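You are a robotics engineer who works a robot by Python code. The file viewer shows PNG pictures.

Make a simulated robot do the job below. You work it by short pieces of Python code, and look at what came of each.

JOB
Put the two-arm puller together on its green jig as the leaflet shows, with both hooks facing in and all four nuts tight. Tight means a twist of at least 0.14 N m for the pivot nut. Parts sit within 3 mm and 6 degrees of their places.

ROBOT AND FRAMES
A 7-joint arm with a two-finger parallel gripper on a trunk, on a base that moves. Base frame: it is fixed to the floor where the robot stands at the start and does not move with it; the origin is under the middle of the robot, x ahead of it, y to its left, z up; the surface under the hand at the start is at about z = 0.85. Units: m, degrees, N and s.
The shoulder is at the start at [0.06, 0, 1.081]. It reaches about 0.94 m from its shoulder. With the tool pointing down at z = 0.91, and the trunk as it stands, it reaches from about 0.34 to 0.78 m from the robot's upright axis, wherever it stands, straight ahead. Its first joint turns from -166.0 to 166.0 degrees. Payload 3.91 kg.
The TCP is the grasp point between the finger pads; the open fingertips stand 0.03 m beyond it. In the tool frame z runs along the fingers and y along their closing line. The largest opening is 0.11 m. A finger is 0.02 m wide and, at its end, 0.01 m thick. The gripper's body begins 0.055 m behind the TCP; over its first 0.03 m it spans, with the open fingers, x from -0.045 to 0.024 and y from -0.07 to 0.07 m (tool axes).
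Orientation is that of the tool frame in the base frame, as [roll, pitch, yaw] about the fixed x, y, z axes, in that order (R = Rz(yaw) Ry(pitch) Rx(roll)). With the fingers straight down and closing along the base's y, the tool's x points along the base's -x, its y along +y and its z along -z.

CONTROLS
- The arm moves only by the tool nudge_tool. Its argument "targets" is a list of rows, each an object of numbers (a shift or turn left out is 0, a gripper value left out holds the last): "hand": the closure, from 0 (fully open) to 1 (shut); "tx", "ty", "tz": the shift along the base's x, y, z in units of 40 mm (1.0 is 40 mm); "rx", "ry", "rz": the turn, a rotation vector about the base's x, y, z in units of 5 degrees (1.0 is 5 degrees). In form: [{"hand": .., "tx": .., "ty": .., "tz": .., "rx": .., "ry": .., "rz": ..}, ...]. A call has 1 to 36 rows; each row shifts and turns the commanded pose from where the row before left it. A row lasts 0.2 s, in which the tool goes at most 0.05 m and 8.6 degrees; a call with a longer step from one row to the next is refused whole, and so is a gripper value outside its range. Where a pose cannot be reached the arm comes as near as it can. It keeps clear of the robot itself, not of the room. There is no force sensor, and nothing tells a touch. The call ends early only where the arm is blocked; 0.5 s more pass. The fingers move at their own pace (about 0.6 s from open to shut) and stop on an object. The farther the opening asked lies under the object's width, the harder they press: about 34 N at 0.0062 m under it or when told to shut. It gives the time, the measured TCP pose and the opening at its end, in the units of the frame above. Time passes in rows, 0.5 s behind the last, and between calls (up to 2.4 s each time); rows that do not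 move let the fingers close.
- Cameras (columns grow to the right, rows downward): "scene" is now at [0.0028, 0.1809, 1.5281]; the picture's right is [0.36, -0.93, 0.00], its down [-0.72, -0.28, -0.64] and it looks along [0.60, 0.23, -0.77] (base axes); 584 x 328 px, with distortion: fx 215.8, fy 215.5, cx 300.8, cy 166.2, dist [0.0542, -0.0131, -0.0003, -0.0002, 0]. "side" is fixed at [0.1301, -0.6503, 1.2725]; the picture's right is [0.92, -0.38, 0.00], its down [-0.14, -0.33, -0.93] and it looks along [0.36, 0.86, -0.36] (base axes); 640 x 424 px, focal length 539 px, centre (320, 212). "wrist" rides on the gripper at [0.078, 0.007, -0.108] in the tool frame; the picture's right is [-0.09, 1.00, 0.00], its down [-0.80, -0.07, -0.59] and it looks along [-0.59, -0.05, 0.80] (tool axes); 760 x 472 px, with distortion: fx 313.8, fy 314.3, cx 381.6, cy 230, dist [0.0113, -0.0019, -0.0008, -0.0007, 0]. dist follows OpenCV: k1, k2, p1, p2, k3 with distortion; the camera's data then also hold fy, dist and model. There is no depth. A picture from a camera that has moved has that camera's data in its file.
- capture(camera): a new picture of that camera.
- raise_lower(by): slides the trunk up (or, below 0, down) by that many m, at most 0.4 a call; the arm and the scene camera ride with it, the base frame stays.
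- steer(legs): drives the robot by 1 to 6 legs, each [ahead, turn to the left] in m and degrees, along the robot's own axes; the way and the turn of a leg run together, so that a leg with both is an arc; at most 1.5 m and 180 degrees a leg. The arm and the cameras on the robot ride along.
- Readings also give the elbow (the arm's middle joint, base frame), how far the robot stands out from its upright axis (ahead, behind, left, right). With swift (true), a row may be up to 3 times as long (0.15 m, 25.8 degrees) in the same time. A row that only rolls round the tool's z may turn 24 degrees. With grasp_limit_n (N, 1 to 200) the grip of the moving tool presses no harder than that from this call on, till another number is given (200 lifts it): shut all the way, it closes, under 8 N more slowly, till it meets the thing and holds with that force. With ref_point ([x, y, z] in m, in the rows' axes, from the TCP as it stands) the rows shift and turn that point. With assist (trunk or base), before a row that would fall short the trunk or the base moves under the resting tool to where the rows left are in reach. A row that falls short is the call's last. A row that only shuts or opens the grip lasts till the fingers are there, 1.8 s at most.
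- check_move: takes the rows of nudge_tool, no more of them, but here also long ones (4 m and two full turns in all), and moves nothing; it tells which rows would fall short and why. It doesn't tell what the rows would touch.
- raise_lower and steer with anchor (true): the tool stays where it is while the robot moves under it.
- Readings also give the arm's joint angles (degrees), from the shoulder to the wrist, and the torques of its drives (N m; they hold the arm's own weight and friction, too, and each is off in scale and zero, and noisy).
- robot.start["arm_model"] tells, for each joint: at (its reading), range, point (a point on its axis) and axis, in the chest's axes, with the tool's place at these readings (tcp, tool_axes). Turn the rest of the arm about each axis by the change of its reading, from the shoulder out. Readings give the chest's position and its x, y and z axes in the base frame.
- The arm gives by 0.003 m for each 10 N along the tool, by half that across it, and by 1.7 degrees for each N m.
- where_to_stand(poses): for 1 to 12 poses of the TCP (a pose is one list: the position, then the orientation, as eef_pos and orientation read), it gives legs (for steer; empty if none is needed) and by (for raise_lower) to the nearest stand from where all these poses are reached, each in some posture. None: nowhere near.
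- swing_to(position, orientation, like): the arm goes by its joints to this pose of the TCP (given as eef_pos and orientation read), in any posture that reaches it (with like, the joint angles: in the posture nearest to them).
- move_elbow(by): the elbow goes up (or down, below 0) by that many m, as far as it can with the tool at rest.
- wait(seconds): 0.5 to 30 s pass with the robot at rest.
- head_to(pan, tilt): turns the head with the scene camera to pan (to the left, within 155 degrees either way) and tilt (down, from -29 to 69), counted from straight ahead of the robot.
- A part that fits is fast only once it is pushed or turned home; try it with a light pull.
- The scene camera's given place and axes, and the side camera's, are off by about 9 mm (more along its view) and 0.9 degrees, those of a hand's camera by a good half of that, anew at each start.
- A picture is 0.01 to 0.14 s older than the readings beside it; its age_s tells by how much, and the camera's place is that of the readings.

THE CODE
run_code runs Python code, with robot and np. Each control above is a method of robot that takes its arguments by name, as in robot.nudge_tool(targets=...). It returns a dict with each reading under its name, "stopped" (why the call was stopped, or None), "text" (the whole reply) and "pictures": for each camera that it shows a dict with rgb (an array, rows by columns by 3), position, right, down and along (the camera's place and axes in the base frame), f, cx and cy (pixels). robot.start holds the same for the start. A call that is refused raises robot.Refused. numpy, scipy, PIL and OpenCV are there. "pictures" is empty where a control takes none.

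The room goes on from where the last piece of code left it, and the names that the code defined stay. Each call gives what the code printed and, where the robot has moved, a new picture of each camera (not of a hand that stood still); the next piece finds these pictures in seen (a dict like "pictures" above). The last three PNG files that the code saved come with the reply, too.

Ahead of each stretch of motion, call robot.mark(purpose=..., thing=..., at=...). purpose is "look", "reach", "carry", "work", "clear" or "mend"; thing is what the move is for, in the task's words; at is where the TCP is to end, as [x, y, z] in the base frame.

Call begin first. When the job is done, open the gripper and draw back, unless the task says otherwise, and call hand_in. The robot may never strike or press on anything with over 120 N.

Request:
begin()

```text
The code runs in /workdir/runs/start0.
t: 0.0
eef_pos: [0.4444, -0.1717, 1.183]
orientation: [-179.8, 0.0, 180.0]
width: 0.1098
joint angles: [21.2, 5.7, -3.2, 101.5, 0.3, 72.7, -24.4]
joint torques: [-0.46, -13.91, -0.16, -7.93, 0.07, -0.05, 0.12]
elbow: [0.1293, -0.0271, 1.4539]
trunk travel left (down, up): [-0.526, 0.084]
robot x, y, heading: [-0.0072, 0.0042, 0.1]
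stands out: [0.496, 0.25, 0.269, 0.258]
chest position: [-0.0003, 0.0001, 1.0808]
chest axes: [[1.0, 0.0, 0.0], [0.0, 1.0, 0.0], [0.0, 0.0, 1.0]]
head pan, tilt: [21.3, 50.2]
at 0 s; pictures: scene, wrist, side
```

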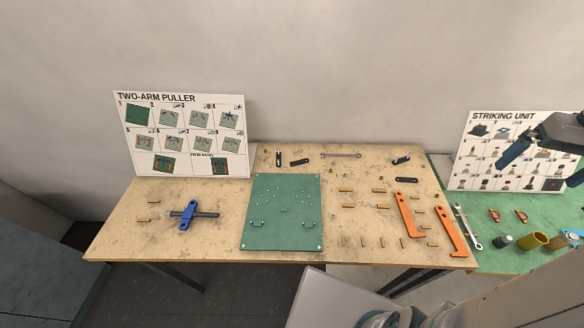

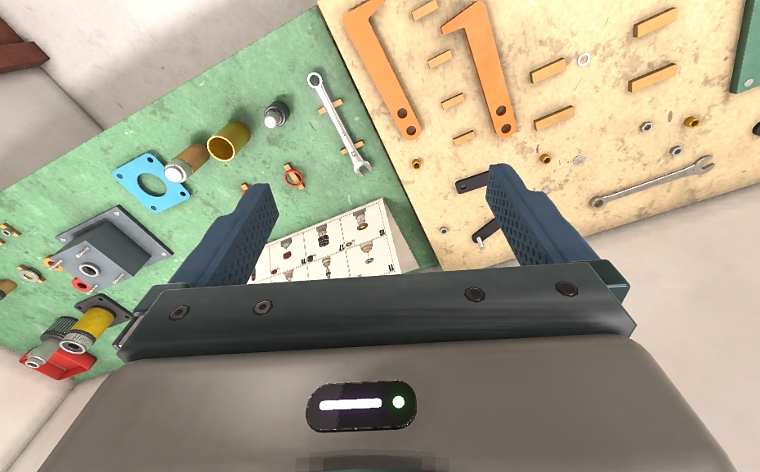

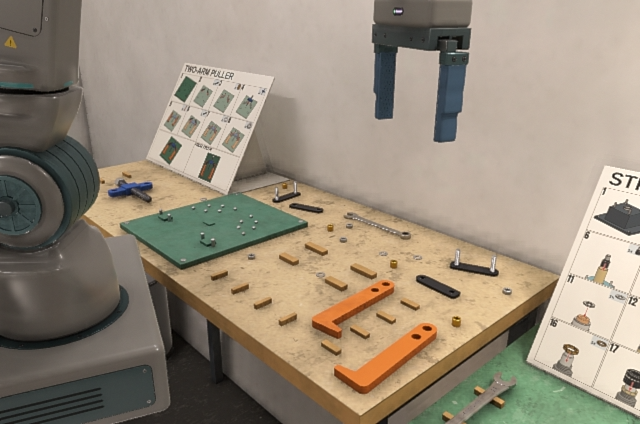

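```python
import cv2, os
from PIL import Image
print(robot.start.keys())
for k,v in robot.start.items():
    if k not in('pictures','text'): print(k,v)
for k,p in robot.start['pictures'].items():
    print(k,{a:(b if a!='rgb' else b.shape) for a,b in p.items()})
def save(im,name,box=None,s=1):
    if isinstance(im,dict): im=im['rgb']
    if box is not None:
        x0,y0,x1,y1=box; im=im[y0:y1,x0:x1]
    im=cv2.resize(np.ascontiguousarray(im),None,fx=s,fy=s,interpolation=cv2.INTER_CUBIC)
    Image.fromarray(im).save(name)
P0=robot.start['pictures']
save(P0['scene'],'a.png',(80,80,500,290),3.5)
save(P0['side'],'b.png',(80,50,580,424),3)
save(P0['wrist'],'c.png',(300,0,760,280),3)
print(os.getcwd(), os.listdir('.'))
```

```text
dict_keys(['stopped', 'text', 't', 'eef_pos', 'orientation', 'width', 'joint angles', 'joint torques', 'elbow', 'trunk travel left (down, up)', 'robot x, y, heading', 'stands out', 'chest position', 'chest axes', 'head pan, tilt', 'pictures', 'arm_model'])
stopped None
t 0.0
eef_pos [0.4444, -0.1717, 1.183]
orientation [-179.8, 0.0, 180.0]
width 0.1098
joint angles [21.2, 5.7, -3.2, 101.5, 0.3, 72.7, -24.4]
joint torques [-0.46, -13.91, -0.16, -7.93, 0.07, -0.05, 0.12]
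elbow [0.1293, -0.0271, 1.4539]
trunk travel left (down, up) [-0.526, 0.084]
robot x, y, heading [-0.0072, 0.0042, 0.1]
stands out [0.496, 0.25, 0.269, 0.258]
chest position [-0.0003, 0.0001, 1.0808]
chest axes [[1.0, 0.0, 0.0], [0.0, 1.0, 0.0], [0.0, 0.0, 1.0]]
head pan, tilt [21.3, 50.2]
arm_model {'at': [21.17, 5.74, -3.16, 101.52, 0.33, 72.75, -24.42], 'range': [[-164.0, 164.0], [-84.0, 118.0], [-147.0, 147.0], [2.0, 147.0], [-164.0, 164.0], [-115.0, 115.0], [-172.0, 172.0]], 'point': [[0.06, 0.0, -0.1599], [0.06, 0.0, 0.0001], [0.0706, -0.0042, 0.1135], [0.1297, -0.0293, 0.3744], [0.2374, -0.0779, 0.3773], [0.4443, -0.1719, 0.3067], [0.4443, -0.1719, 0.2367]], 'axis': [[0.0, 0.0, -1.0], [0.3611, 0.9325, 0.0], [0.0933, -0.0362, 0.995], [0.4118, 0.9113, -0.0055], [0.8696, -0.3947, -0.2966], [0.4133, 0.9106, 0.0], [0.0, 0.0, -1.0]], 'slides': [False, False, False, False, False, False, False], 'tcp': [0.4443, -0.1719, 0.1017], 'tool_axes': [[-1.0, 0.0, 0.0], [0.0, 1.0, 0.0], [0.0, 0.0, -1.0]]}
scene {'position': array([0.0028, 0.1809, 1.5281]), 'right': array([ 0.3625, -0.932 ,  0.    ]), 'down': array([-0.7162, -0.2786, -0.6399]), 'along': array([ 0.5964,  0.232 , -0.7685]), 'f': 215.8, 'cx': 300.8, 'cy': 166.2, 'fy': 215.5, 'dist': array([ 0.0542, -0.0131, -0.0003, -0.0002,  0.    ]), 'model': 'radial', 'age_s': 0.045, 'rgb': (328, 584, 3)}
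wrist {'position': array([ 0.3682, -0.1637,  1.2901]), 'right': array([8.820e-02, 9.961e-01, 4.000e-04]), 'down': array([ 0.8011, -0.0711,  0.5943]), 'along': array([ 0.592 , -0.0521, -0.8042]), 'f': 313.8, 'cx': 381.6, 'cy': 230.0, 'fy': 314.3, 'dist': array([ 0.0113, -0.0019, -0.0008, -0.0007,  0.    ]), 'model': 'radial', 'age_s': 0.018, 'rgb': (472, 760, 3)}
side {'position': array([ 0.1301, -0.6503,  1.2725]), 'right': array([ 0.9235, -0.3835,  0.    ]), 'down': array([-0.1375, -0.3311, -0.9335]), 'along': array([ 0.358 ,  0.8621, -0.3585]), 'f': 539.1, 'cx': 320.0, 'cy': 212.0, 'age_s': 0.044, 'rgb': (424, 640, 3)}
/workdir/runs/start0 ['now.json', '.link', '.new', 'a.png', '.mark', 'c.png', '.shown', 'printed.txt', 'pics', 'b.png']
at 0 s; pictures: a.png, b.png, c.png
```

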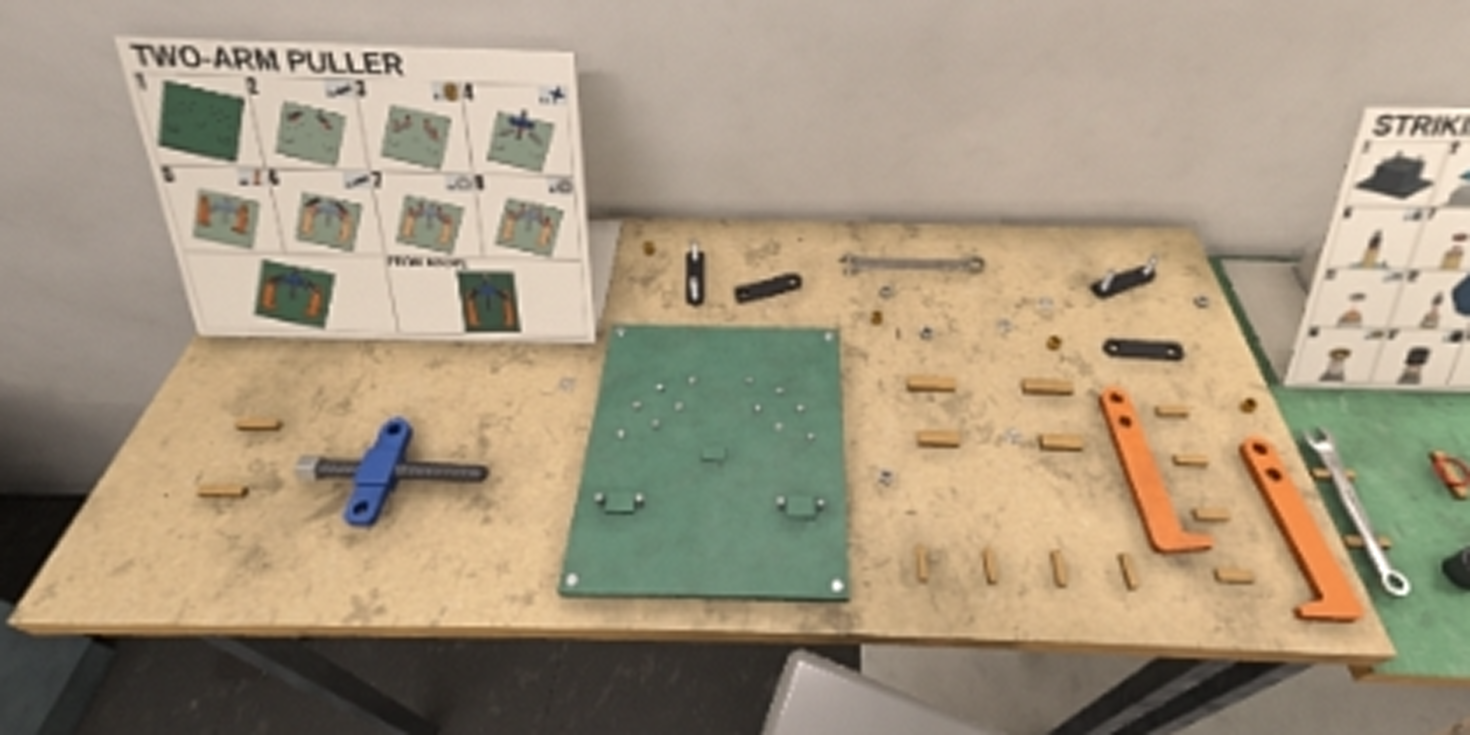

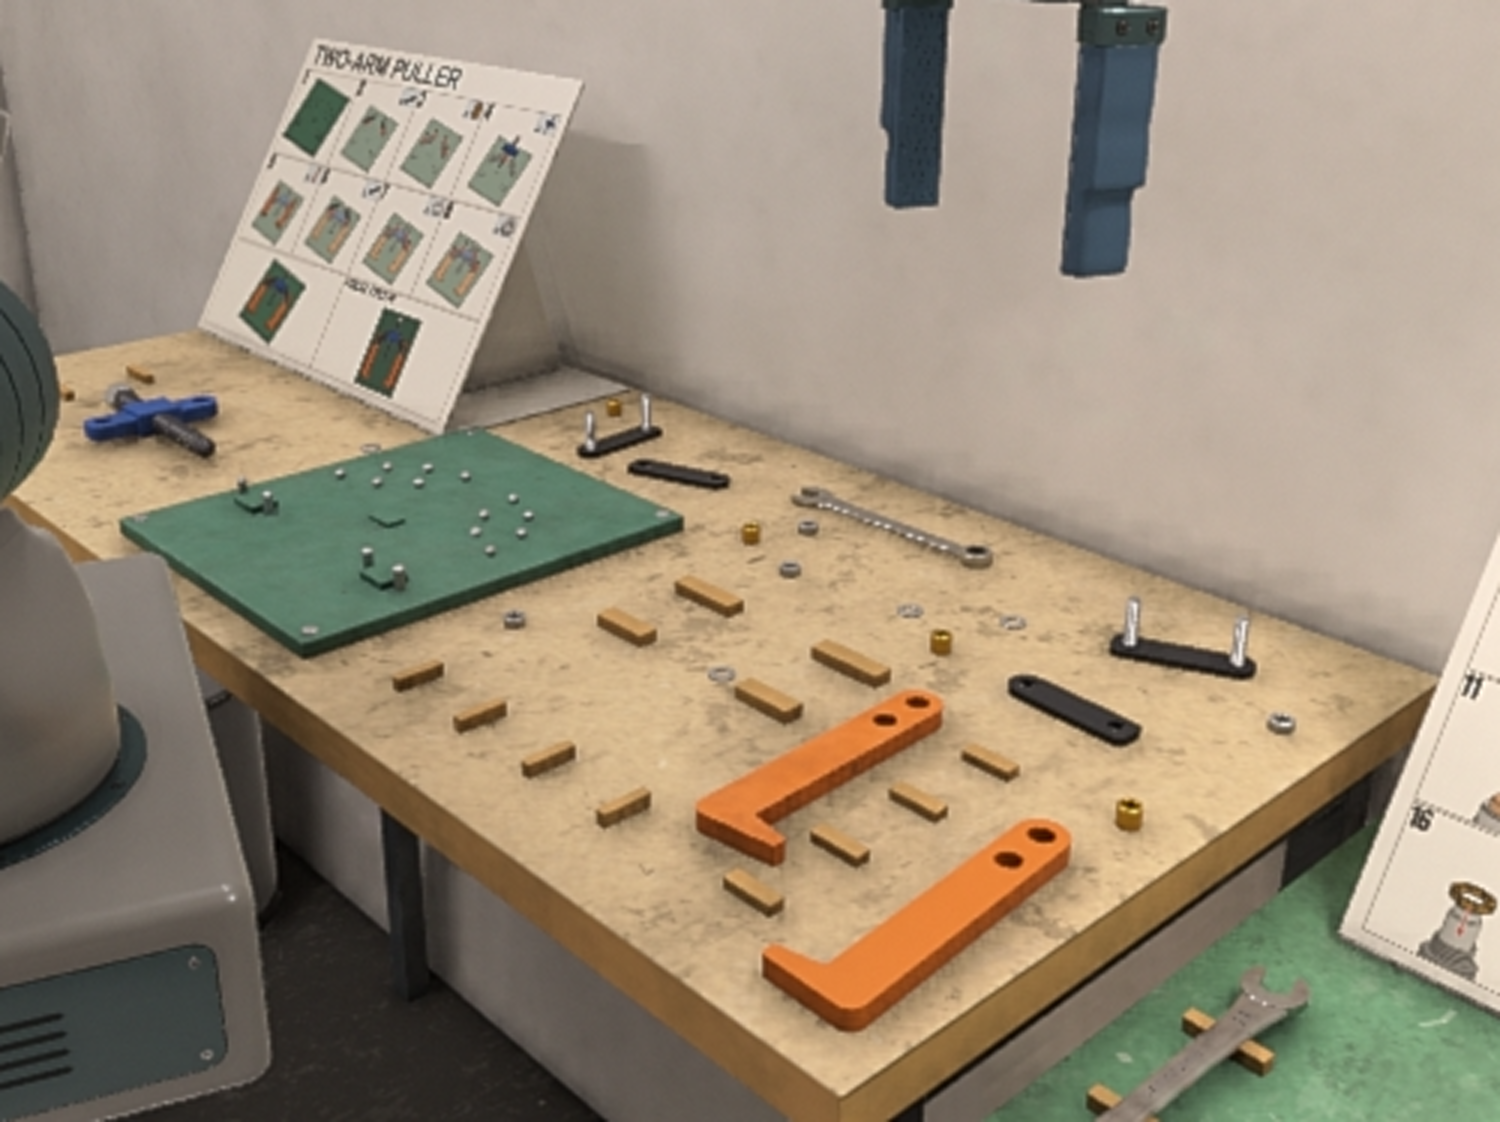

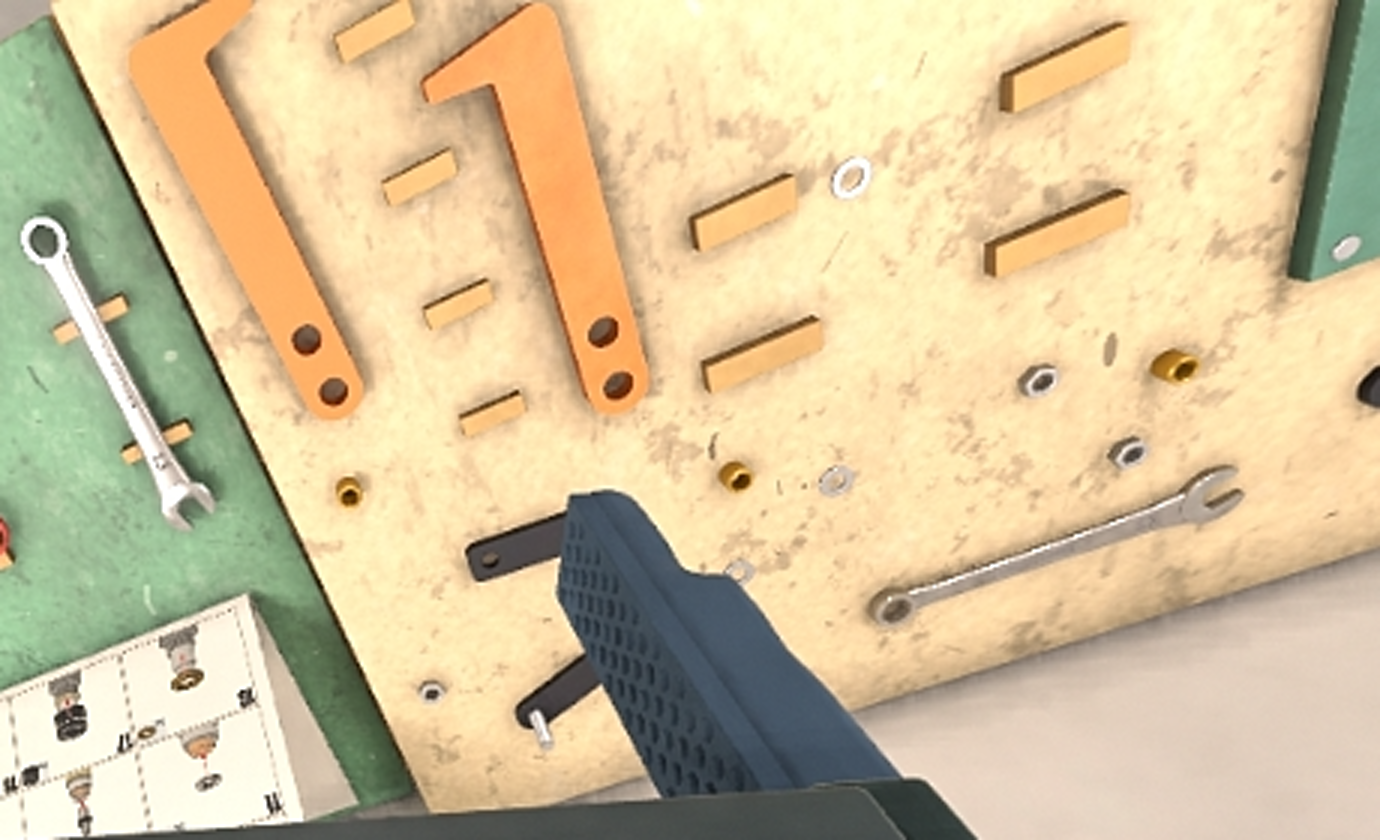

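```python
save(P0['scene'],'a.png',(108,85,258,185),9)
save(P0['side'],'b.png',(140,58,280,200),8)
def cam(p):
    R=np.array([p['right'],p['down'],p['along']]).T
    u,_,vt=np.linalg.svd(R); R=u@vt
    K=np.array([[p['f'],0,p['cx']],[0,p.get('fy',p['f']),p['cy']],[0,0,1.]])
    d=np.array(p.get('dist',np.zeros(5)),float)
    return np.array(p['position'],float),R,K,d
def ray(p,uv):
    c,R,K,d=cam(p)
    n=cv2.undistortPoints(np.array(uv,float).reshape(-1,1,2),K,d).reshape(-1,2)
    v=np.c_[n,np.ones(len(n))]@R.T
    return c,v/np.linalg.norm(v,axis=1)[:,None]
def onz(p,uv,z):
    c,v=ray(p,uv); t=(z-c[2])/v[:,2]
    return (c+v*t[:,None]).squeeze()
def proj(p,X):
    c,R,K,d=cam(p)
    Xc=(np.array(X,float).reshape(-1,3)-c)@R
    return cv2.projectPoints(Xc,np.zeros(3),np.zeros(3),K,d)[0].reshape(-1,2).squeeze()
def tri(obs):
    A=np.zeros((3,3));b=np.zeros(3);L=[]
    for p,uv in obs:
        c,v=ray(p,uv);v=v[0];M=np.eye(3)-np.outer(v,v);A+=M;b+=M@c;L.append((c,M))
    X=np.linalg.solve(A,b)
    return X,[round(float(np.linalg.norm(M@(X-c))),4) for c,M in L]
np.set_printoptions(precision=4,suppress=True,linewidth=150)
S=lambda x,y:(80+x/3.5,80+y/3.5)
D=lambda x,y:(80+x/3,50+y/3)
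W=lambda x,y:(300+x/3,y/3)
print(tri([(P0['scene'],S(1053,343)),(P0['side'],D(941,641)),(P0['wrist'],W(735,476))]))
print(tri([(P0['scene'],S(877,318)),(P0['side'],D(751,533)),(P0['wrist'],W(1177,367))]))
print(tri([(P0['scene'],S(1248,405)),(P0['side'],D(1129,813)),(P0['wrist'],W(349,491))]))
for n,uv in dict(jigFL=(571,580),jigFR=(836,585),jigBL=(621,332),jigBR=(828,337),leafL=(198,335),leafR=(594,342),tabFL=(10,622),tabFR=(1392,655),tabBR=(1198,228),yoke=(378,472),bushL=(649,247),washL=(567,384)).items():
    print(n,onz(P0['scene'],S(*uv),0.85))
print(tri([(P0['scene'],S(117,38)),(P0['side'],D(315,39))]))
print(tri([(P0['scene'],S(574,53)),(P0['side'],D(583,80))]))
print(tri([(P0['scene'],S(198,335)),(P0['side'],D(198,327))]))
print(tri([(P0['scene'],S(594,342)),(P0['side'],D(444,431))]))
```

```text
(array([0.5774, 0.0707, 0.854 ]), [0.0059, 0.0092, 0.0107])
(array([0.5421, 0.262 , 0.8523]), [0.0052, 0.01, 0.0103])
(array([ 0.5665, -0.1218,  0.8572]), [0.0056, 0.0078, 0.0085])
jigFL [0.1645 0.4357 0.85  ]
jigFR [0.2448 0.215  0.85  ]
jigBL [0.4255 0.529  0.85  ]
jigBR [0.5033 0.309  0.85  ]
leafL [0.2555 0.9569 0.85  ]
leafR [0.4022 0.5502 0.85  ]
tabFL [-0.0274  0.8531  0.85  ]
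tabFR [ 0.3612 -0.2242  0.85  ]
tabBR [ 0.8336 -0.0664  0.85  ]
yoke [0.1894 0.6645 0.85  ]
bushL [0.5558 0.5608 0.85  ]
washL [0.3429 0.5487 0.85  ]
(array([0.3925, 0.9966, 1.1179]), [0.0049, 0.0049])
(array([0.533 , 0.5919, 1.1185]), [0.0052, 0.0052])
(array([0.2492, 0.949 , 0.8552]), [0.0041, 0.0041])
(array([0.3939, 0.545 , 0.858 ]), [0.0031, 0.0031])
at 0 s; pictures: a.png, b.png
```

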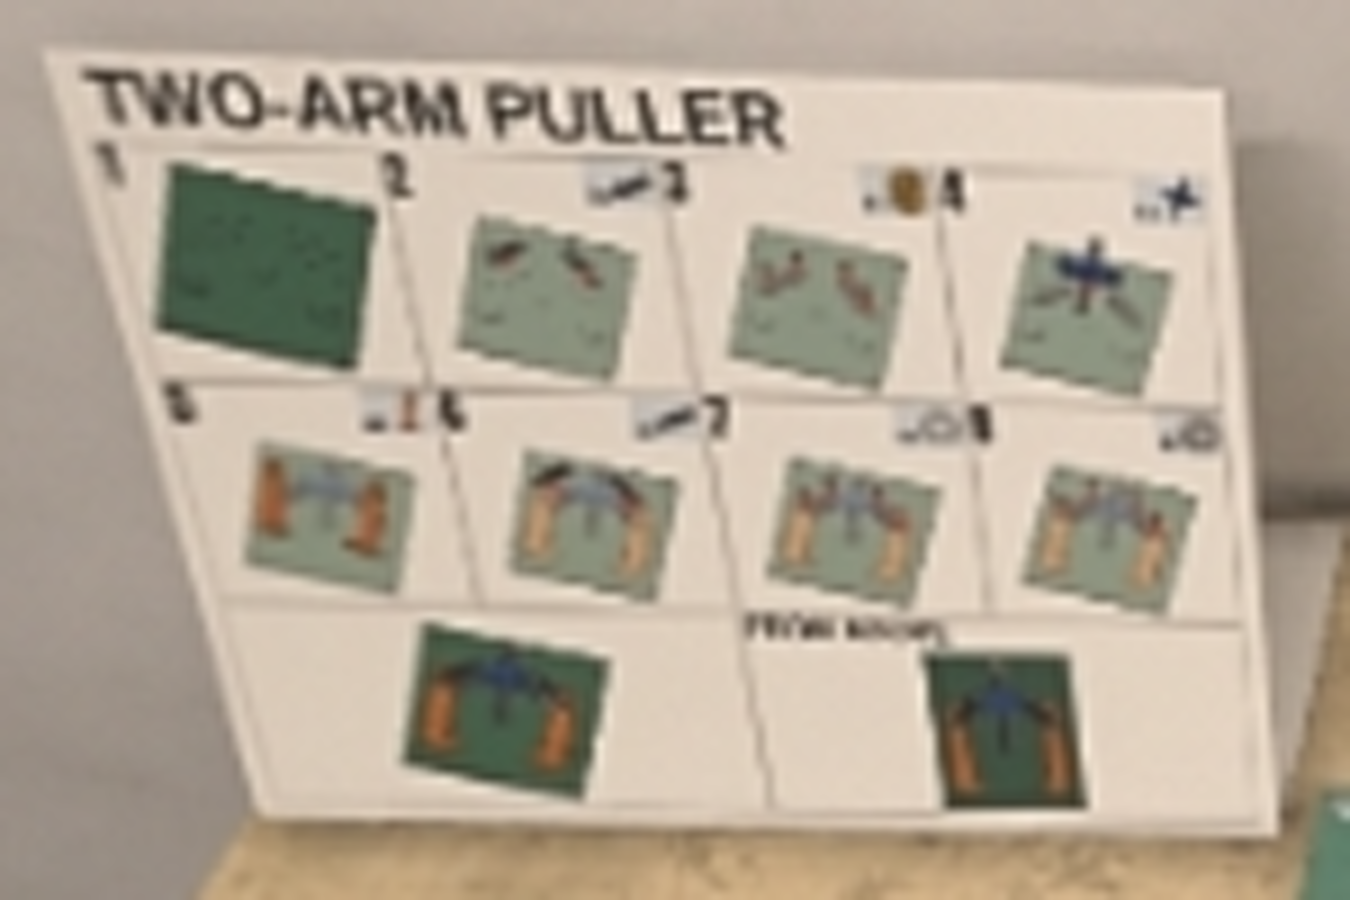

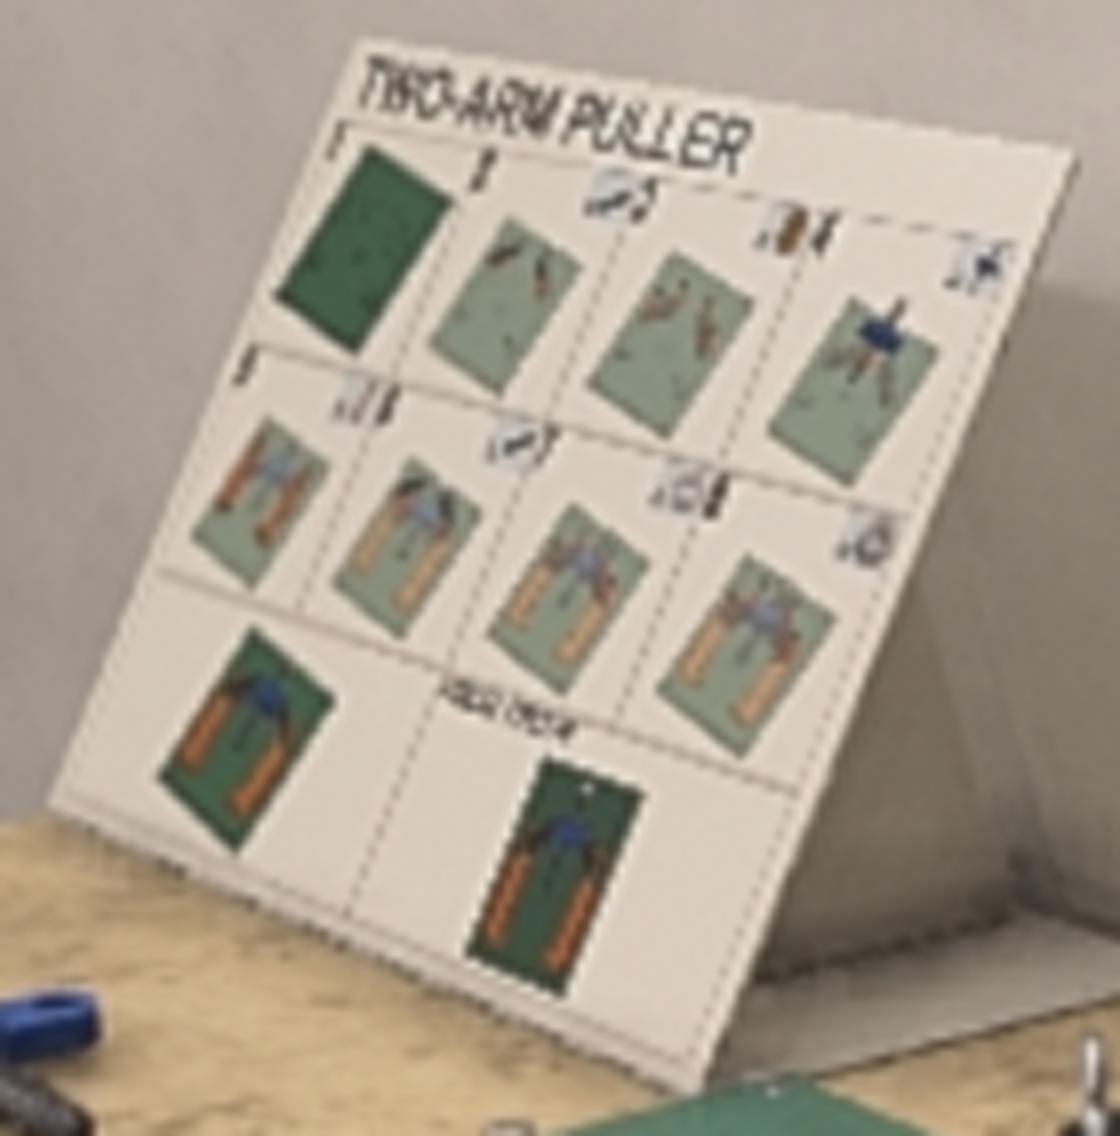

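```python
from scipy.spatial.transform import Rotation as Rot, Slerp
import pickle, time
TH=np.radians(19.8)
U=np.array([np.cos(TH),np.sin(TH),0]);V=np.array([-np.sin(TH),np.cos(TH),0]);Z=np.array([0,0,1.])
parts=dict(studL_a=(695,297),studL_b=(695,258),topL_a=(745,294),topL_b=(793,281),studR_a=(1103,290),studR_b=(1148,274),topR_a=(1113,347),topR_b=(1174,351),
 b1=(649,249),b2=(877,320),b3=(1053,345),b4=(1248,407),w1=(567,384),w2=(1012,436),w3=(1005,326),w4=(1046,305),n1=(885,477),n2=(926,333),n3=(886,292),n4=(1202,301),
 armA_h=(1116,398),armA_heel=(1160,547),armB_h=(1259,449),armB_heel=(1355,612),yoke_a=(396,428),yoke_b=(361,510),head=(303,467),tip=(487,472))
for n,uv in parts.items():
    X=onz(P0['scene'],S(*uv),0.853); print(n,X[:2],'uv',np.array([X@U,X@V]),'r',round(np.hypot(X[0]-.06,X[1]),3))
def Rtool(psi,tilt=0,side=0):
    # psi: heading of the camera's view (deg); tilt: fingers lean forward along that heading
    return Rot.from_euler('z',psi,degrees=True)*Rot.from_euler('y',-tilt,degrees=True)*Rot.from_euler('x',side,degrees=True)*Rot.from_matrix(np.diag([-1.,1,-1]))
def Rread(r): return Rot.from_euler('xyz',r['orientation'],degrees=True)
print(Rtool(40,46).as_matrix())
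class St: pass
st=St(); st.p=np.array([0.4443,-0.1719,1.1827]); st.R=Rtool(0); st.hand=0.0
def mkrows(poses,hands=None,p=None,R=None):
    p=st.p if p is None else p; R=st.R if R is None else R
    rows=[]
    for i,(q,Q) in enumerate(poses):
        d=(np.array(q)-p)/0.04; rv=(Q*R.inv()).as_rotvec(degrees=True)/5
        row=dict(tx=float(d[0]),ty=float(d[1]),tz=float(d[2]),rx=float(rv[0]),ry=float(rv[1]),rz=float(rv[2]))
        if hands is not None and hands[i] is not None: row['hand']=float(hands[i])
        rows.append(row); p=np.array(q);R=Q
    return rows
T1=(np.array([0.52,0.06,1.08]),Rtool(12,0)); T2=(np.array([0.42,0.37,1.05]),Rtool(28,0)); T3=(np.array([0.271,0.665,1.13]),Rtool(40,46))
r=robot.check_move(targets=mkrows([T1,T2,T3])); print(r['text'])
print(open('now.json').read()[:600])
```

```text
studL_a [0.5004 0.472 ] uv [0.6307 0.2746] r 0.646
studL_b [0.5571 0.4984] uv [0.693  0.2803] r 0.704
topL_a [0.5259 0.4193] uv [0.6368 0.2164] r 0.627
topL_b [0.5654 0.3739] uv [0.6586 0.1603] r 0.629
studR_a [0.6829 0.032 ] uv [ 0.6534 -0.2013] r 0.624
studR_b [ 0.7277 -0.0142] uv [ 0.6798 -0.2598] r 0.668
topR_a [0.6016 0.0133] uv [ 0.5706 -0.1912] r 0.542
topR_b [ 0.6198 -0.0478] uv [ 0.567  -0.2549] r 0.562
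b1 [0.5503 0.5576] uv [0.7066 0.3382] r 0.742
b2 [0.5444 0.2642] uv [0.6017 0.0642] r 0.552
b3 [0.5807 0.0742] uv [ 0.5715 -0.1269] r 0.526
b4 [ 0.5721 -0.12  ] uv [ 0.4976 -0.3067] r 0.526
w1 [0.3414 0.547 ] uv [0.5065 0.3991] r 0.615
w2 [0.4498 0.0962] uv [ 0.4558 -0.0618] r 0.401
w3 [0.5883 0.1278] uv [ 0.5968 -0.0791] r 0.544
w4 [0.6361 0.0897] uv [ 0.6289 -0.131 ] r 0.583
n1 [0.3594 0.2027] uv [0.4068 0.0689] r 0.362
n2 [0.5464 0.2079] uv [0.5845 0.0105] r 0.529
n3 [0.5887 0.2662] uv [0.6441 0.051 ] r 0.592
n4 [ 0.7059 -0.0735] uv [ 0.6393 -0.3083] r 0.65
armA_h [0.5344 0.0043] uv [ 0.5043 -0.177 ] r 0.474
armA_heel [ 0.3844 -0.0459] uv [ 0.3461 -0.1734] r 0.328
armB_h [ 0.524  -0.1292] uv [ 0.4493 -0.299 ] r 0.482
armB_heel [ 0.3863 -0.1987] uv [ 0.2961 -0.3178] r 0.382
yoke_a [0.2342 0.6786] uv [0.4502 0.5592] r 0.701
yoke_b [0.1517 0.6506] uv [0.3631 0.5607] r 0.657
head [0.1679 0.7324] uv [0.406  0.6322] r 0.74
tip [0.2253 0.5652] uv [0.4034 0.4554] r 0.589
[[-0.5321 -0.6428  0.551 ]
 [-0.4465  0.766   0.4624]
 [-0.7193  0.     -0.6947]]
every row is in reach
{"scene": "pics/001_scene", "wrist": "pics/001_wrist", "side": "pics/001_side"}
at 0 s; pictures: scene, wrist, side
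```

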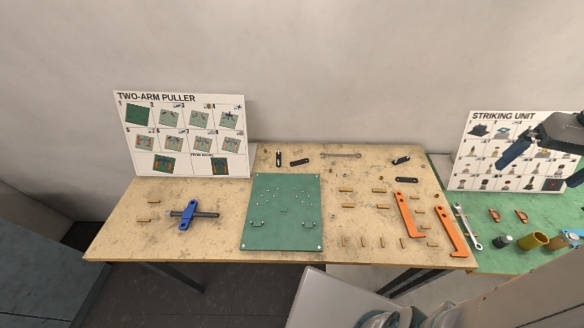

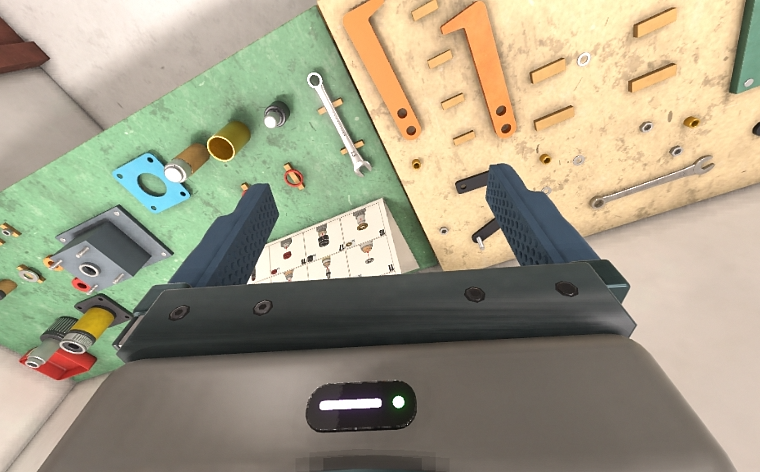

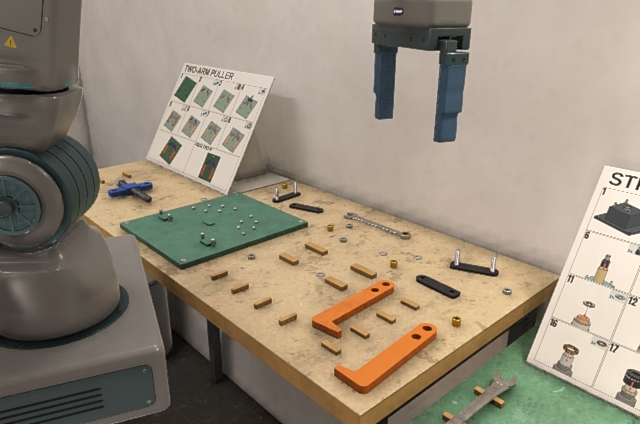

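```python
LOG=[]
def path(wps,v=0.044,w=7.8,blend=0.03,acc=0.02,vend=None):
    # wps: list of (pos,R[,speed]); returns poses, one per row, with rounded corners and eased ends
    P=[st.p]+[np.array(x[0],float) for x in wps]; Q=[st.R]+[x[1] for x in wps]
    sp=[x[2] if len(x)>2 and x[2] else v for x in wps]
    pts=[];rots=[];lim=[];seg=[]
    for i in range(len(wps)):
        L=np.linalg.norm(P[i+1]-P[i]); A=np.degrees((Q[i+1]*Q[i].inv()).magnitude())
        Le=max(L,A/w*v,1e-6); n=max(2,int(Le/0.0005))
        t=np.arange(1,n+1)/n
        pts.append(P[i]+(P[i+1]-P[i])*t[:,None]); rots.append((Slerp([0,1],Rot.concatenate([Q[i],Q[i+1]]))(t)).as_quat())
        lim.append(np.full(n,sp[i])); seg.append(i+t)
    cnt=[len(x) for x in pts]
    pts=np.vstack([P[0][None]]+pts); rq=np.vstack([Q[0].as_quat()[None]]+rots); lim=np.concatenate([[sp[0]]]+lim); seg=np.concatenate([[0]]+seg)
    for i in range(1,len(rq)):
        if rq[i]@rq[i-1]<0: rq[i]=-rq[i]
    k=0
    for i in range(len(wps)-1):
        k+=cnt[i]; m=int(min(blend/0.0005,cnt[i]*0.45,cnt[i+1]*0.45))
        if m>1:
            t=np.linspace(0,1,2*m+1)[:,None]
            for arr in (pts,rq):
                a,b,c=arr[k-m].copy(),arr[k].copy(),arr[k+m].copy()
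                arr[k-m:k+m+1]=(1-t)**2*a+2*t*(1-t)*b+t**2*c
    RR=Rot.from_quat(rq)
    ds=np.maximum(np.linalg.norm(np.diff(pts,axis=0),axis=1),np.degrees((RR[1:]*RR[:-1].inv()).magnitude())/w*v)+1e-9
    vv=lim.copy(); vv[0]=min(vv[0],0.004); vv[-1]=min(vv[-1],0.003 if vend is None else vend)
    for i in range(1,len(vv)): vv[i]=min(vv[i],np.sqrt(vv[i-1]**2+2*acc*ds[i-1]))
    for i in range(len(vv)-2,-1,-1): vv[i]=min(vv[i],np.sqrt(vv[i+1]**2+2*acc*ds[i]))
    T=np.r_[0,np.cumsum(ds/(0.5*(vv[1:]+vv[:-1])))]
    n=max(1,int(np.ceil(T[-1]))); tt=np.arange(1,n+1)/n*T[-1]
    idx=np.interp(tt,T,np.arange(len(T)))
    out=[];ss=[]
    for x in idx:
        i=min(int(x),len(T)-2); f=x-i
        out.append((pts[i]*(1-f)+pts[i+1]*f,Rot.from_quat(rq[i]*(1-f)+rq[i+1]*f))); ss.append(seg[i]*(1-f)+seg[i+1]*f)
    out[-1]=(P[-1],Q[-1])
    return out,np.array(ss)
def send(poses,hands=None,quiet=False,**kw):
    rows=mkrows(poses,hands)
    for a in range(0,len(rows),36):
        r=robot.nudge_tool(targets=rows[a:a+36],**kw)
        st.p,st.R=np.array(poses[min(a+36,len(rows))-1][0]),poses[min(a+36,len(rows))-1][1]
        if r['stopped']: print('STOPPED',r['stopped'],r['text']); break
    if hands is not None:
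        h=[x for x in hands if x is not None]
        if h: st.hand=h[-1]
    e=dict(r=r,p=st.p.copy(),R=st.R,pics=dict(r['pictures']))
    LOG.append(e)
    if not quiet: rep(e)
    return e
def rep(e):
    r=e['r']
    print('#%d t=%.1f cmd'%(len(LOG)-1,r['t']),e['p'],'d(mm)',((np.array(r['eef_pos'])-e['p'])*1000).round(1),'dR',(Rread(r)*e['R'].inv()).as_rotvec(degrees=True).round(2),'w',r['width'],'q',r['joint angles'],'tq',r['joint torques'],'chest',r['chest position'])
def hand_of(wd): return float(np.clip(1-wd/0.11,0,1))
def go(wps,width=None,at=0,**kw):
    pk={k:kw.pop(k) for k in ('v','w','blend','acc','vend') if k in kw}
    poses,ss=path(wps,**pk)
    hands=None
    if width is not None: hands=[hand_of(width) if s>=at else None for s in ss]
    return send(poses,hands,**kw)
T2=(np.array([0.335,0.36,1.05]),Rtool(28,0))
robot.mark(purpose="look",thing="leaflet, and the parts and jig on the way to it",at=list(T3[0]))
e1=go([T1]); print(e1['r']['text']); print(e1['pics'].keys())
e2=go([T2])
e3=go([T3])
save(e1['pics']['wrist'],'a.png',(0,0,760,330),2)
save(e2['pics']['wrist'],'b.png',(0,0,760,330),2)
save(e3['pics']['wrist'].copy()['rgb'][:330][::-1,::-1],'c.png',None,2)
```

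```text
#0 t=2.1 cmd [0.52 0.06 1.08] d(mm) [ 0.   2.5 -1. ] dR [-0.16  0.27 -0.2 ] w 0.1098 q [0.4, 17.1, 9.7, 104.4, -3.4, 59.1, -1.2] tq [-0.17, -17.38, 0.54, -7.13, 0.16, -0.12, 0.07] chest [-0.0004, 0.0003, 1.0808]
t: 2.1
eef_pos: [0.52, 0.0625, 1.079]
orientation: [-179.9, -0.3, -168.2]
width: 0.1098
joint angles: [0.4, 17.1, 9.7, 104.4, -3.4, 59.1, -1.2]
joint torques: [-0.17, -17.38, 0.54, -7.13, 0.16, -0.12, 0.07]
elbow: [0.2066, 0.005, 1.4318]
joints allow a turn about the tool's z of: [230.0, -220.0]
trunk travel left (down, up): [-0.526, 0.084]
robot x, y, heading: [-0.0072, 0.0042, 0.1]
stands out: [0.571, 0.25, 0.269, 0.258]
chest position: [-0.0004, 0.0003, 1.0808]
chest axes: [[1.0, 0.0, 0.0001], [0.0, 1.0, -0.0002], [-0.0001, 0.0002, 1.0]]
head pan, tilt: [21.3, 50.2]
dict_keys([])
#1 t=4.5 cmd [0.335 0.36  1.05 ] d(mm) [-1.4  1.6 -0.9] dR [-0.01  0.22 -0.  ] w 0.1098 q [-32.3, 18.8, 24.5, 109.1, -9.3, 54.1, 33.1] tq [0.09, -17.38, 1.42, -6.73, 0.18, -0.11, 0.07] chest [-0.0003, 0.0004, 1.0808]
#2 t=7.0 cmd [0.271 0.665 1.13 ] d(mm) [1.5 0.5 0.3] dR [-0.03  0.36 -0.18] w 0.1098 q [-73.3, 34.2, 10.7, 79.2, -55.0, 42.3, 74.8] tq [-0.73, -25.1, 0.43, -8.02, -0.57, -0.35, 0.16] chest [-0.0003, 0.0005, 1.0808]
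Traceback (most recent call last):
  File "code4", line 68, in <module>
    save(e1['pics']['wrist'],'a.png',(0,0,760,330),2)
         ~~~~~~~~~~^^^^^^^^^
KeyError: 'wrist'
at 7 s; pictures: scene, wrist, side
```

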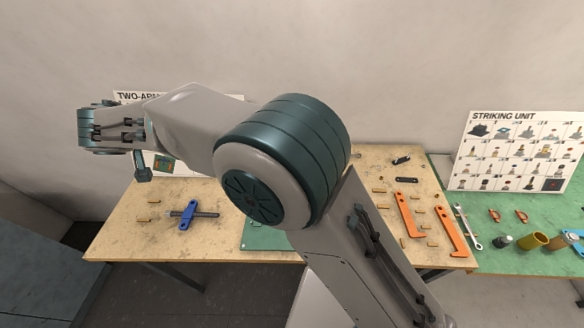

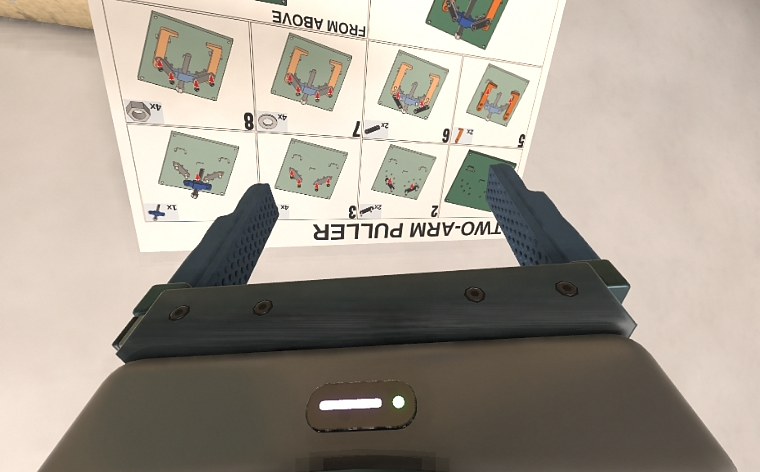

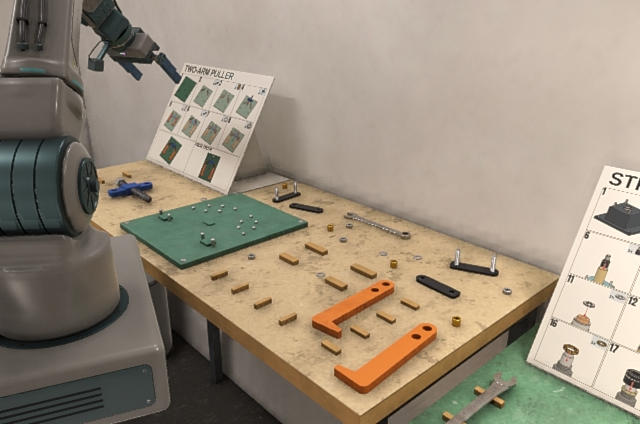

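```python
def snap(cams=('wrist',)):
    e=LOG[-1]
    for c in cams:
        r=robot.capture(camera=c); e['pics'][c]=r['pictures'][c]; e['rc']=r
    return e
e=snap(); print(e['rc']['text']); p=e['pics']['wrist']; print({k:v for k,v in p.items() if k!='rgb'})
print({k:v for k,v in seen['wrist'].items() if k!='rgb'})
r2=robot.capture(camera='wrist'); print(np.abs(r2['pictures']['wrist']['rgb'].astype(float)-p['rgb']).mean(), np.abs(seen['wrist']['rgb'].astype(float)-p['rgb']).mean())
im=p['rgb'][::-1,::-1]
save(im,'a.png',(200,230,430,472),6)
save(im,'b.png',(400,230,660,472),6)
```

```text
taken
{'position': array([0.1668, 0.5877, 1.15  ]), 'right': array([-0.5907,  0.8042,  0.0665]), 'down': array([0.1498, 0.0284, 0.9883]), 'along': array([ 0.793 ,  0.5937, -0.1372]), 'f': 313.8, 'cx': 381.6, 'cy': 230.0, 'fy': 314.3, 'dist': array([ 0.0113, -0.0019, -0.0008, -0.0007,  0.    ]), 'model': 'radial', 'age_s': 0.048}
{'position': array([0.1668, 0.5877, 1.15  ]), 'right': array([-0.5907,  0.8042,  0.0665]), 'down': array([0.1498, 0.0284, 0.9883]), 'along': array([ 0.793 ,  0.5937, -0.1372]), 'f': 313.8, 'cx': 381.6, 'cy': 230.0, 'fy': 314.3, 'dist': array([ 0.0113, -0.0019, -0.0008, -0.0007,  0.    ]), 'model': 'radial', 'age_s': 0.048}
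2.3951243309545047 0.9429471454058876
at 7 s; pictures: a.png, b.png
```

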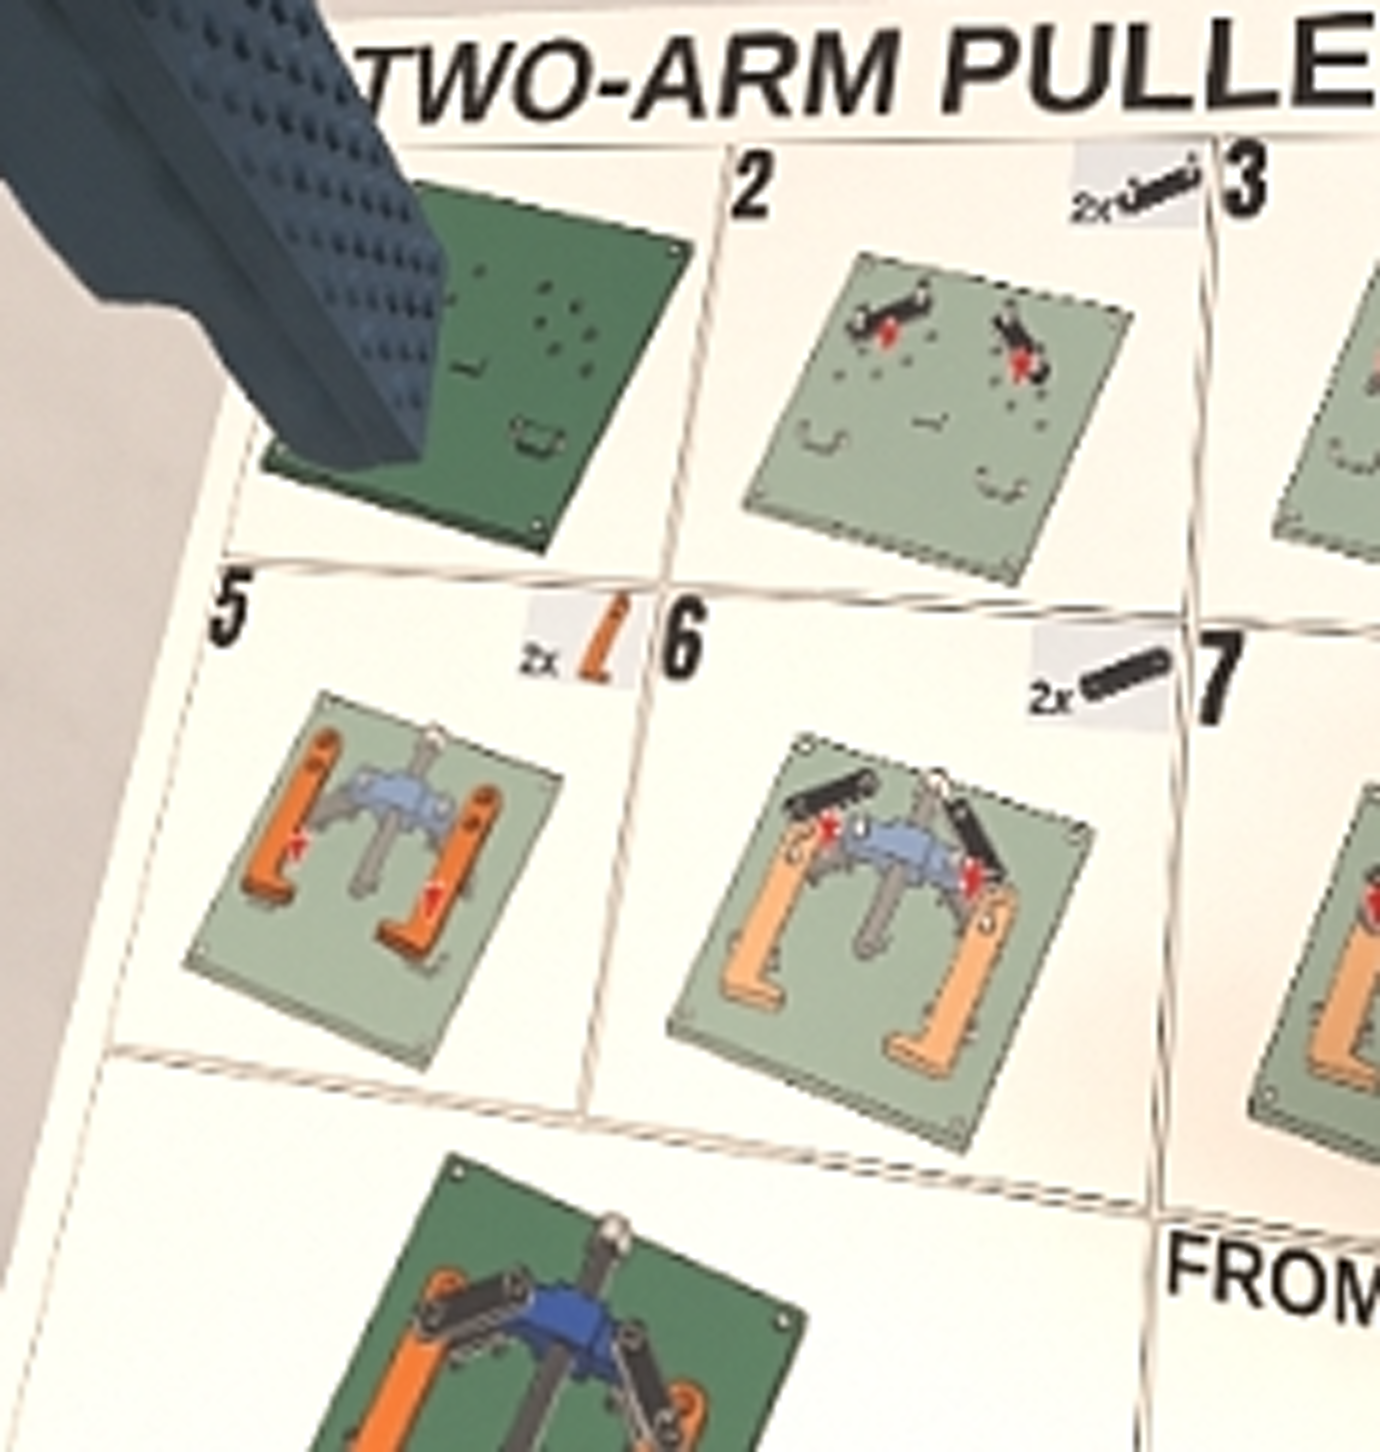

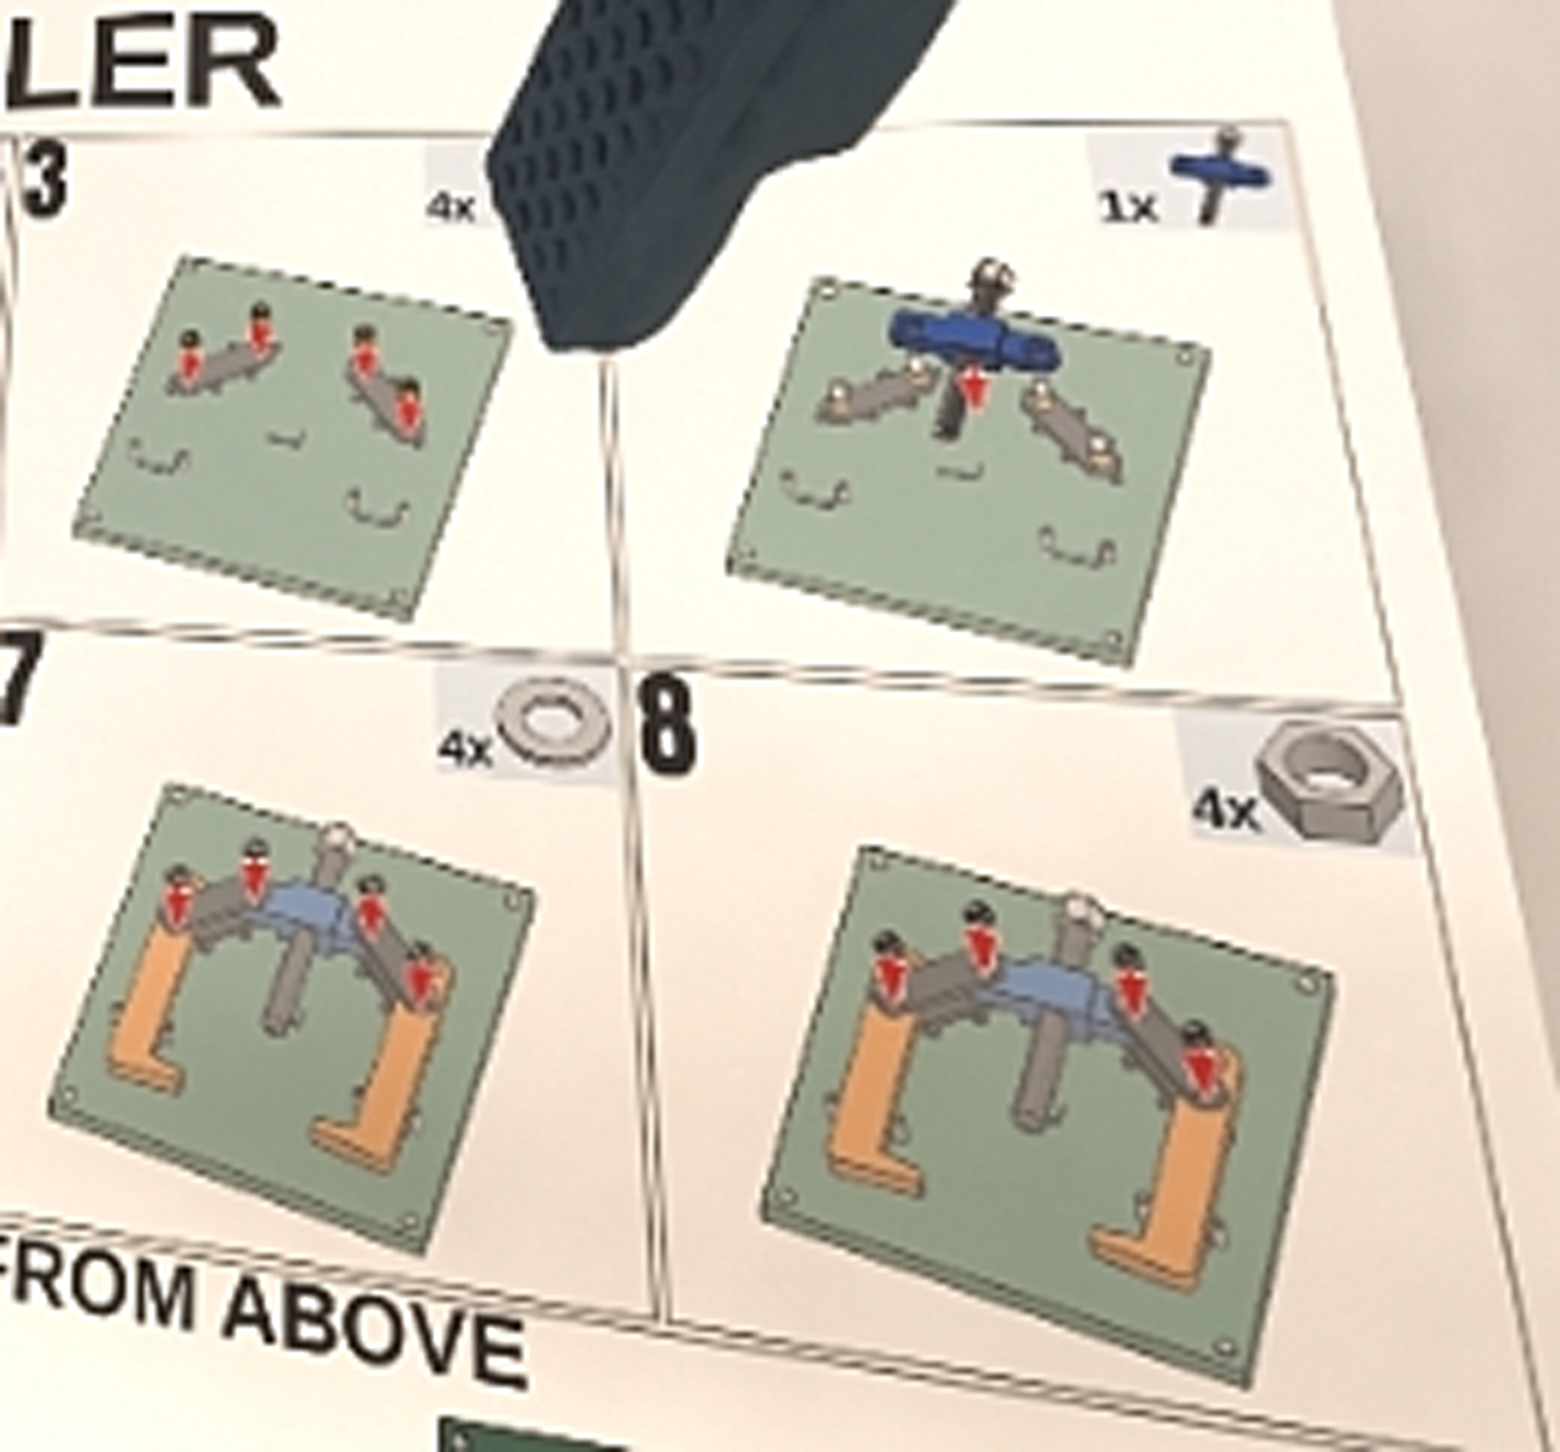

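```python
robot.mark(purpose="reach",thing="left link with studs",at=[0.528,0.485,0.88])
A=(np.array([0.35,0.575,1.02]),Rtool(40,22)); B=(np.array([0.365,0.40,1.0]),Rtool(25,0))
go([A]); ea=snap()
go([B]); eb=snap(('wrist','side'))
save(ea['pics']['wrist']['rgb'][:300][::-1,::-1],'a.png',None,2)
save(eb['pics']['wrist']['rgb'][:300][::-1,::-1],'b.png',None,2)
```

```text
#3 t=8.6 cmd [0.35  0.575 1.02 ] d(mm) [-1.4  0.7  0.6] dR [ 0.06 -0.08 -0.2 ] w 0.1098 q [-50.9, 38.7, 23.4, 85.1, -36.5, 43.7, 50.9] tq [-0.56, -24.21, 2.42, -7.51, -0.23, -0.38, 0.15] chest [-0.0002, 0.0004, 1.081]
#4 t=10.3 cmd [0.365 0.4   1.   ] d(mm) [0.2 2.2 0.3] dR [-0.31 -0.04 -0.2 ] w 0.1098 q [-32.0, 30.4, 27.5, 101.6, -17.3, 52.3, 42.1] tq [-0.66, -19.99, 1.92, -6.82, 0.0, 0.03, 0.18] chest [-0.0003, 0.0005, 1.081]
at 10 s; pictures: scene, wrist, side, a.png, b.png
```

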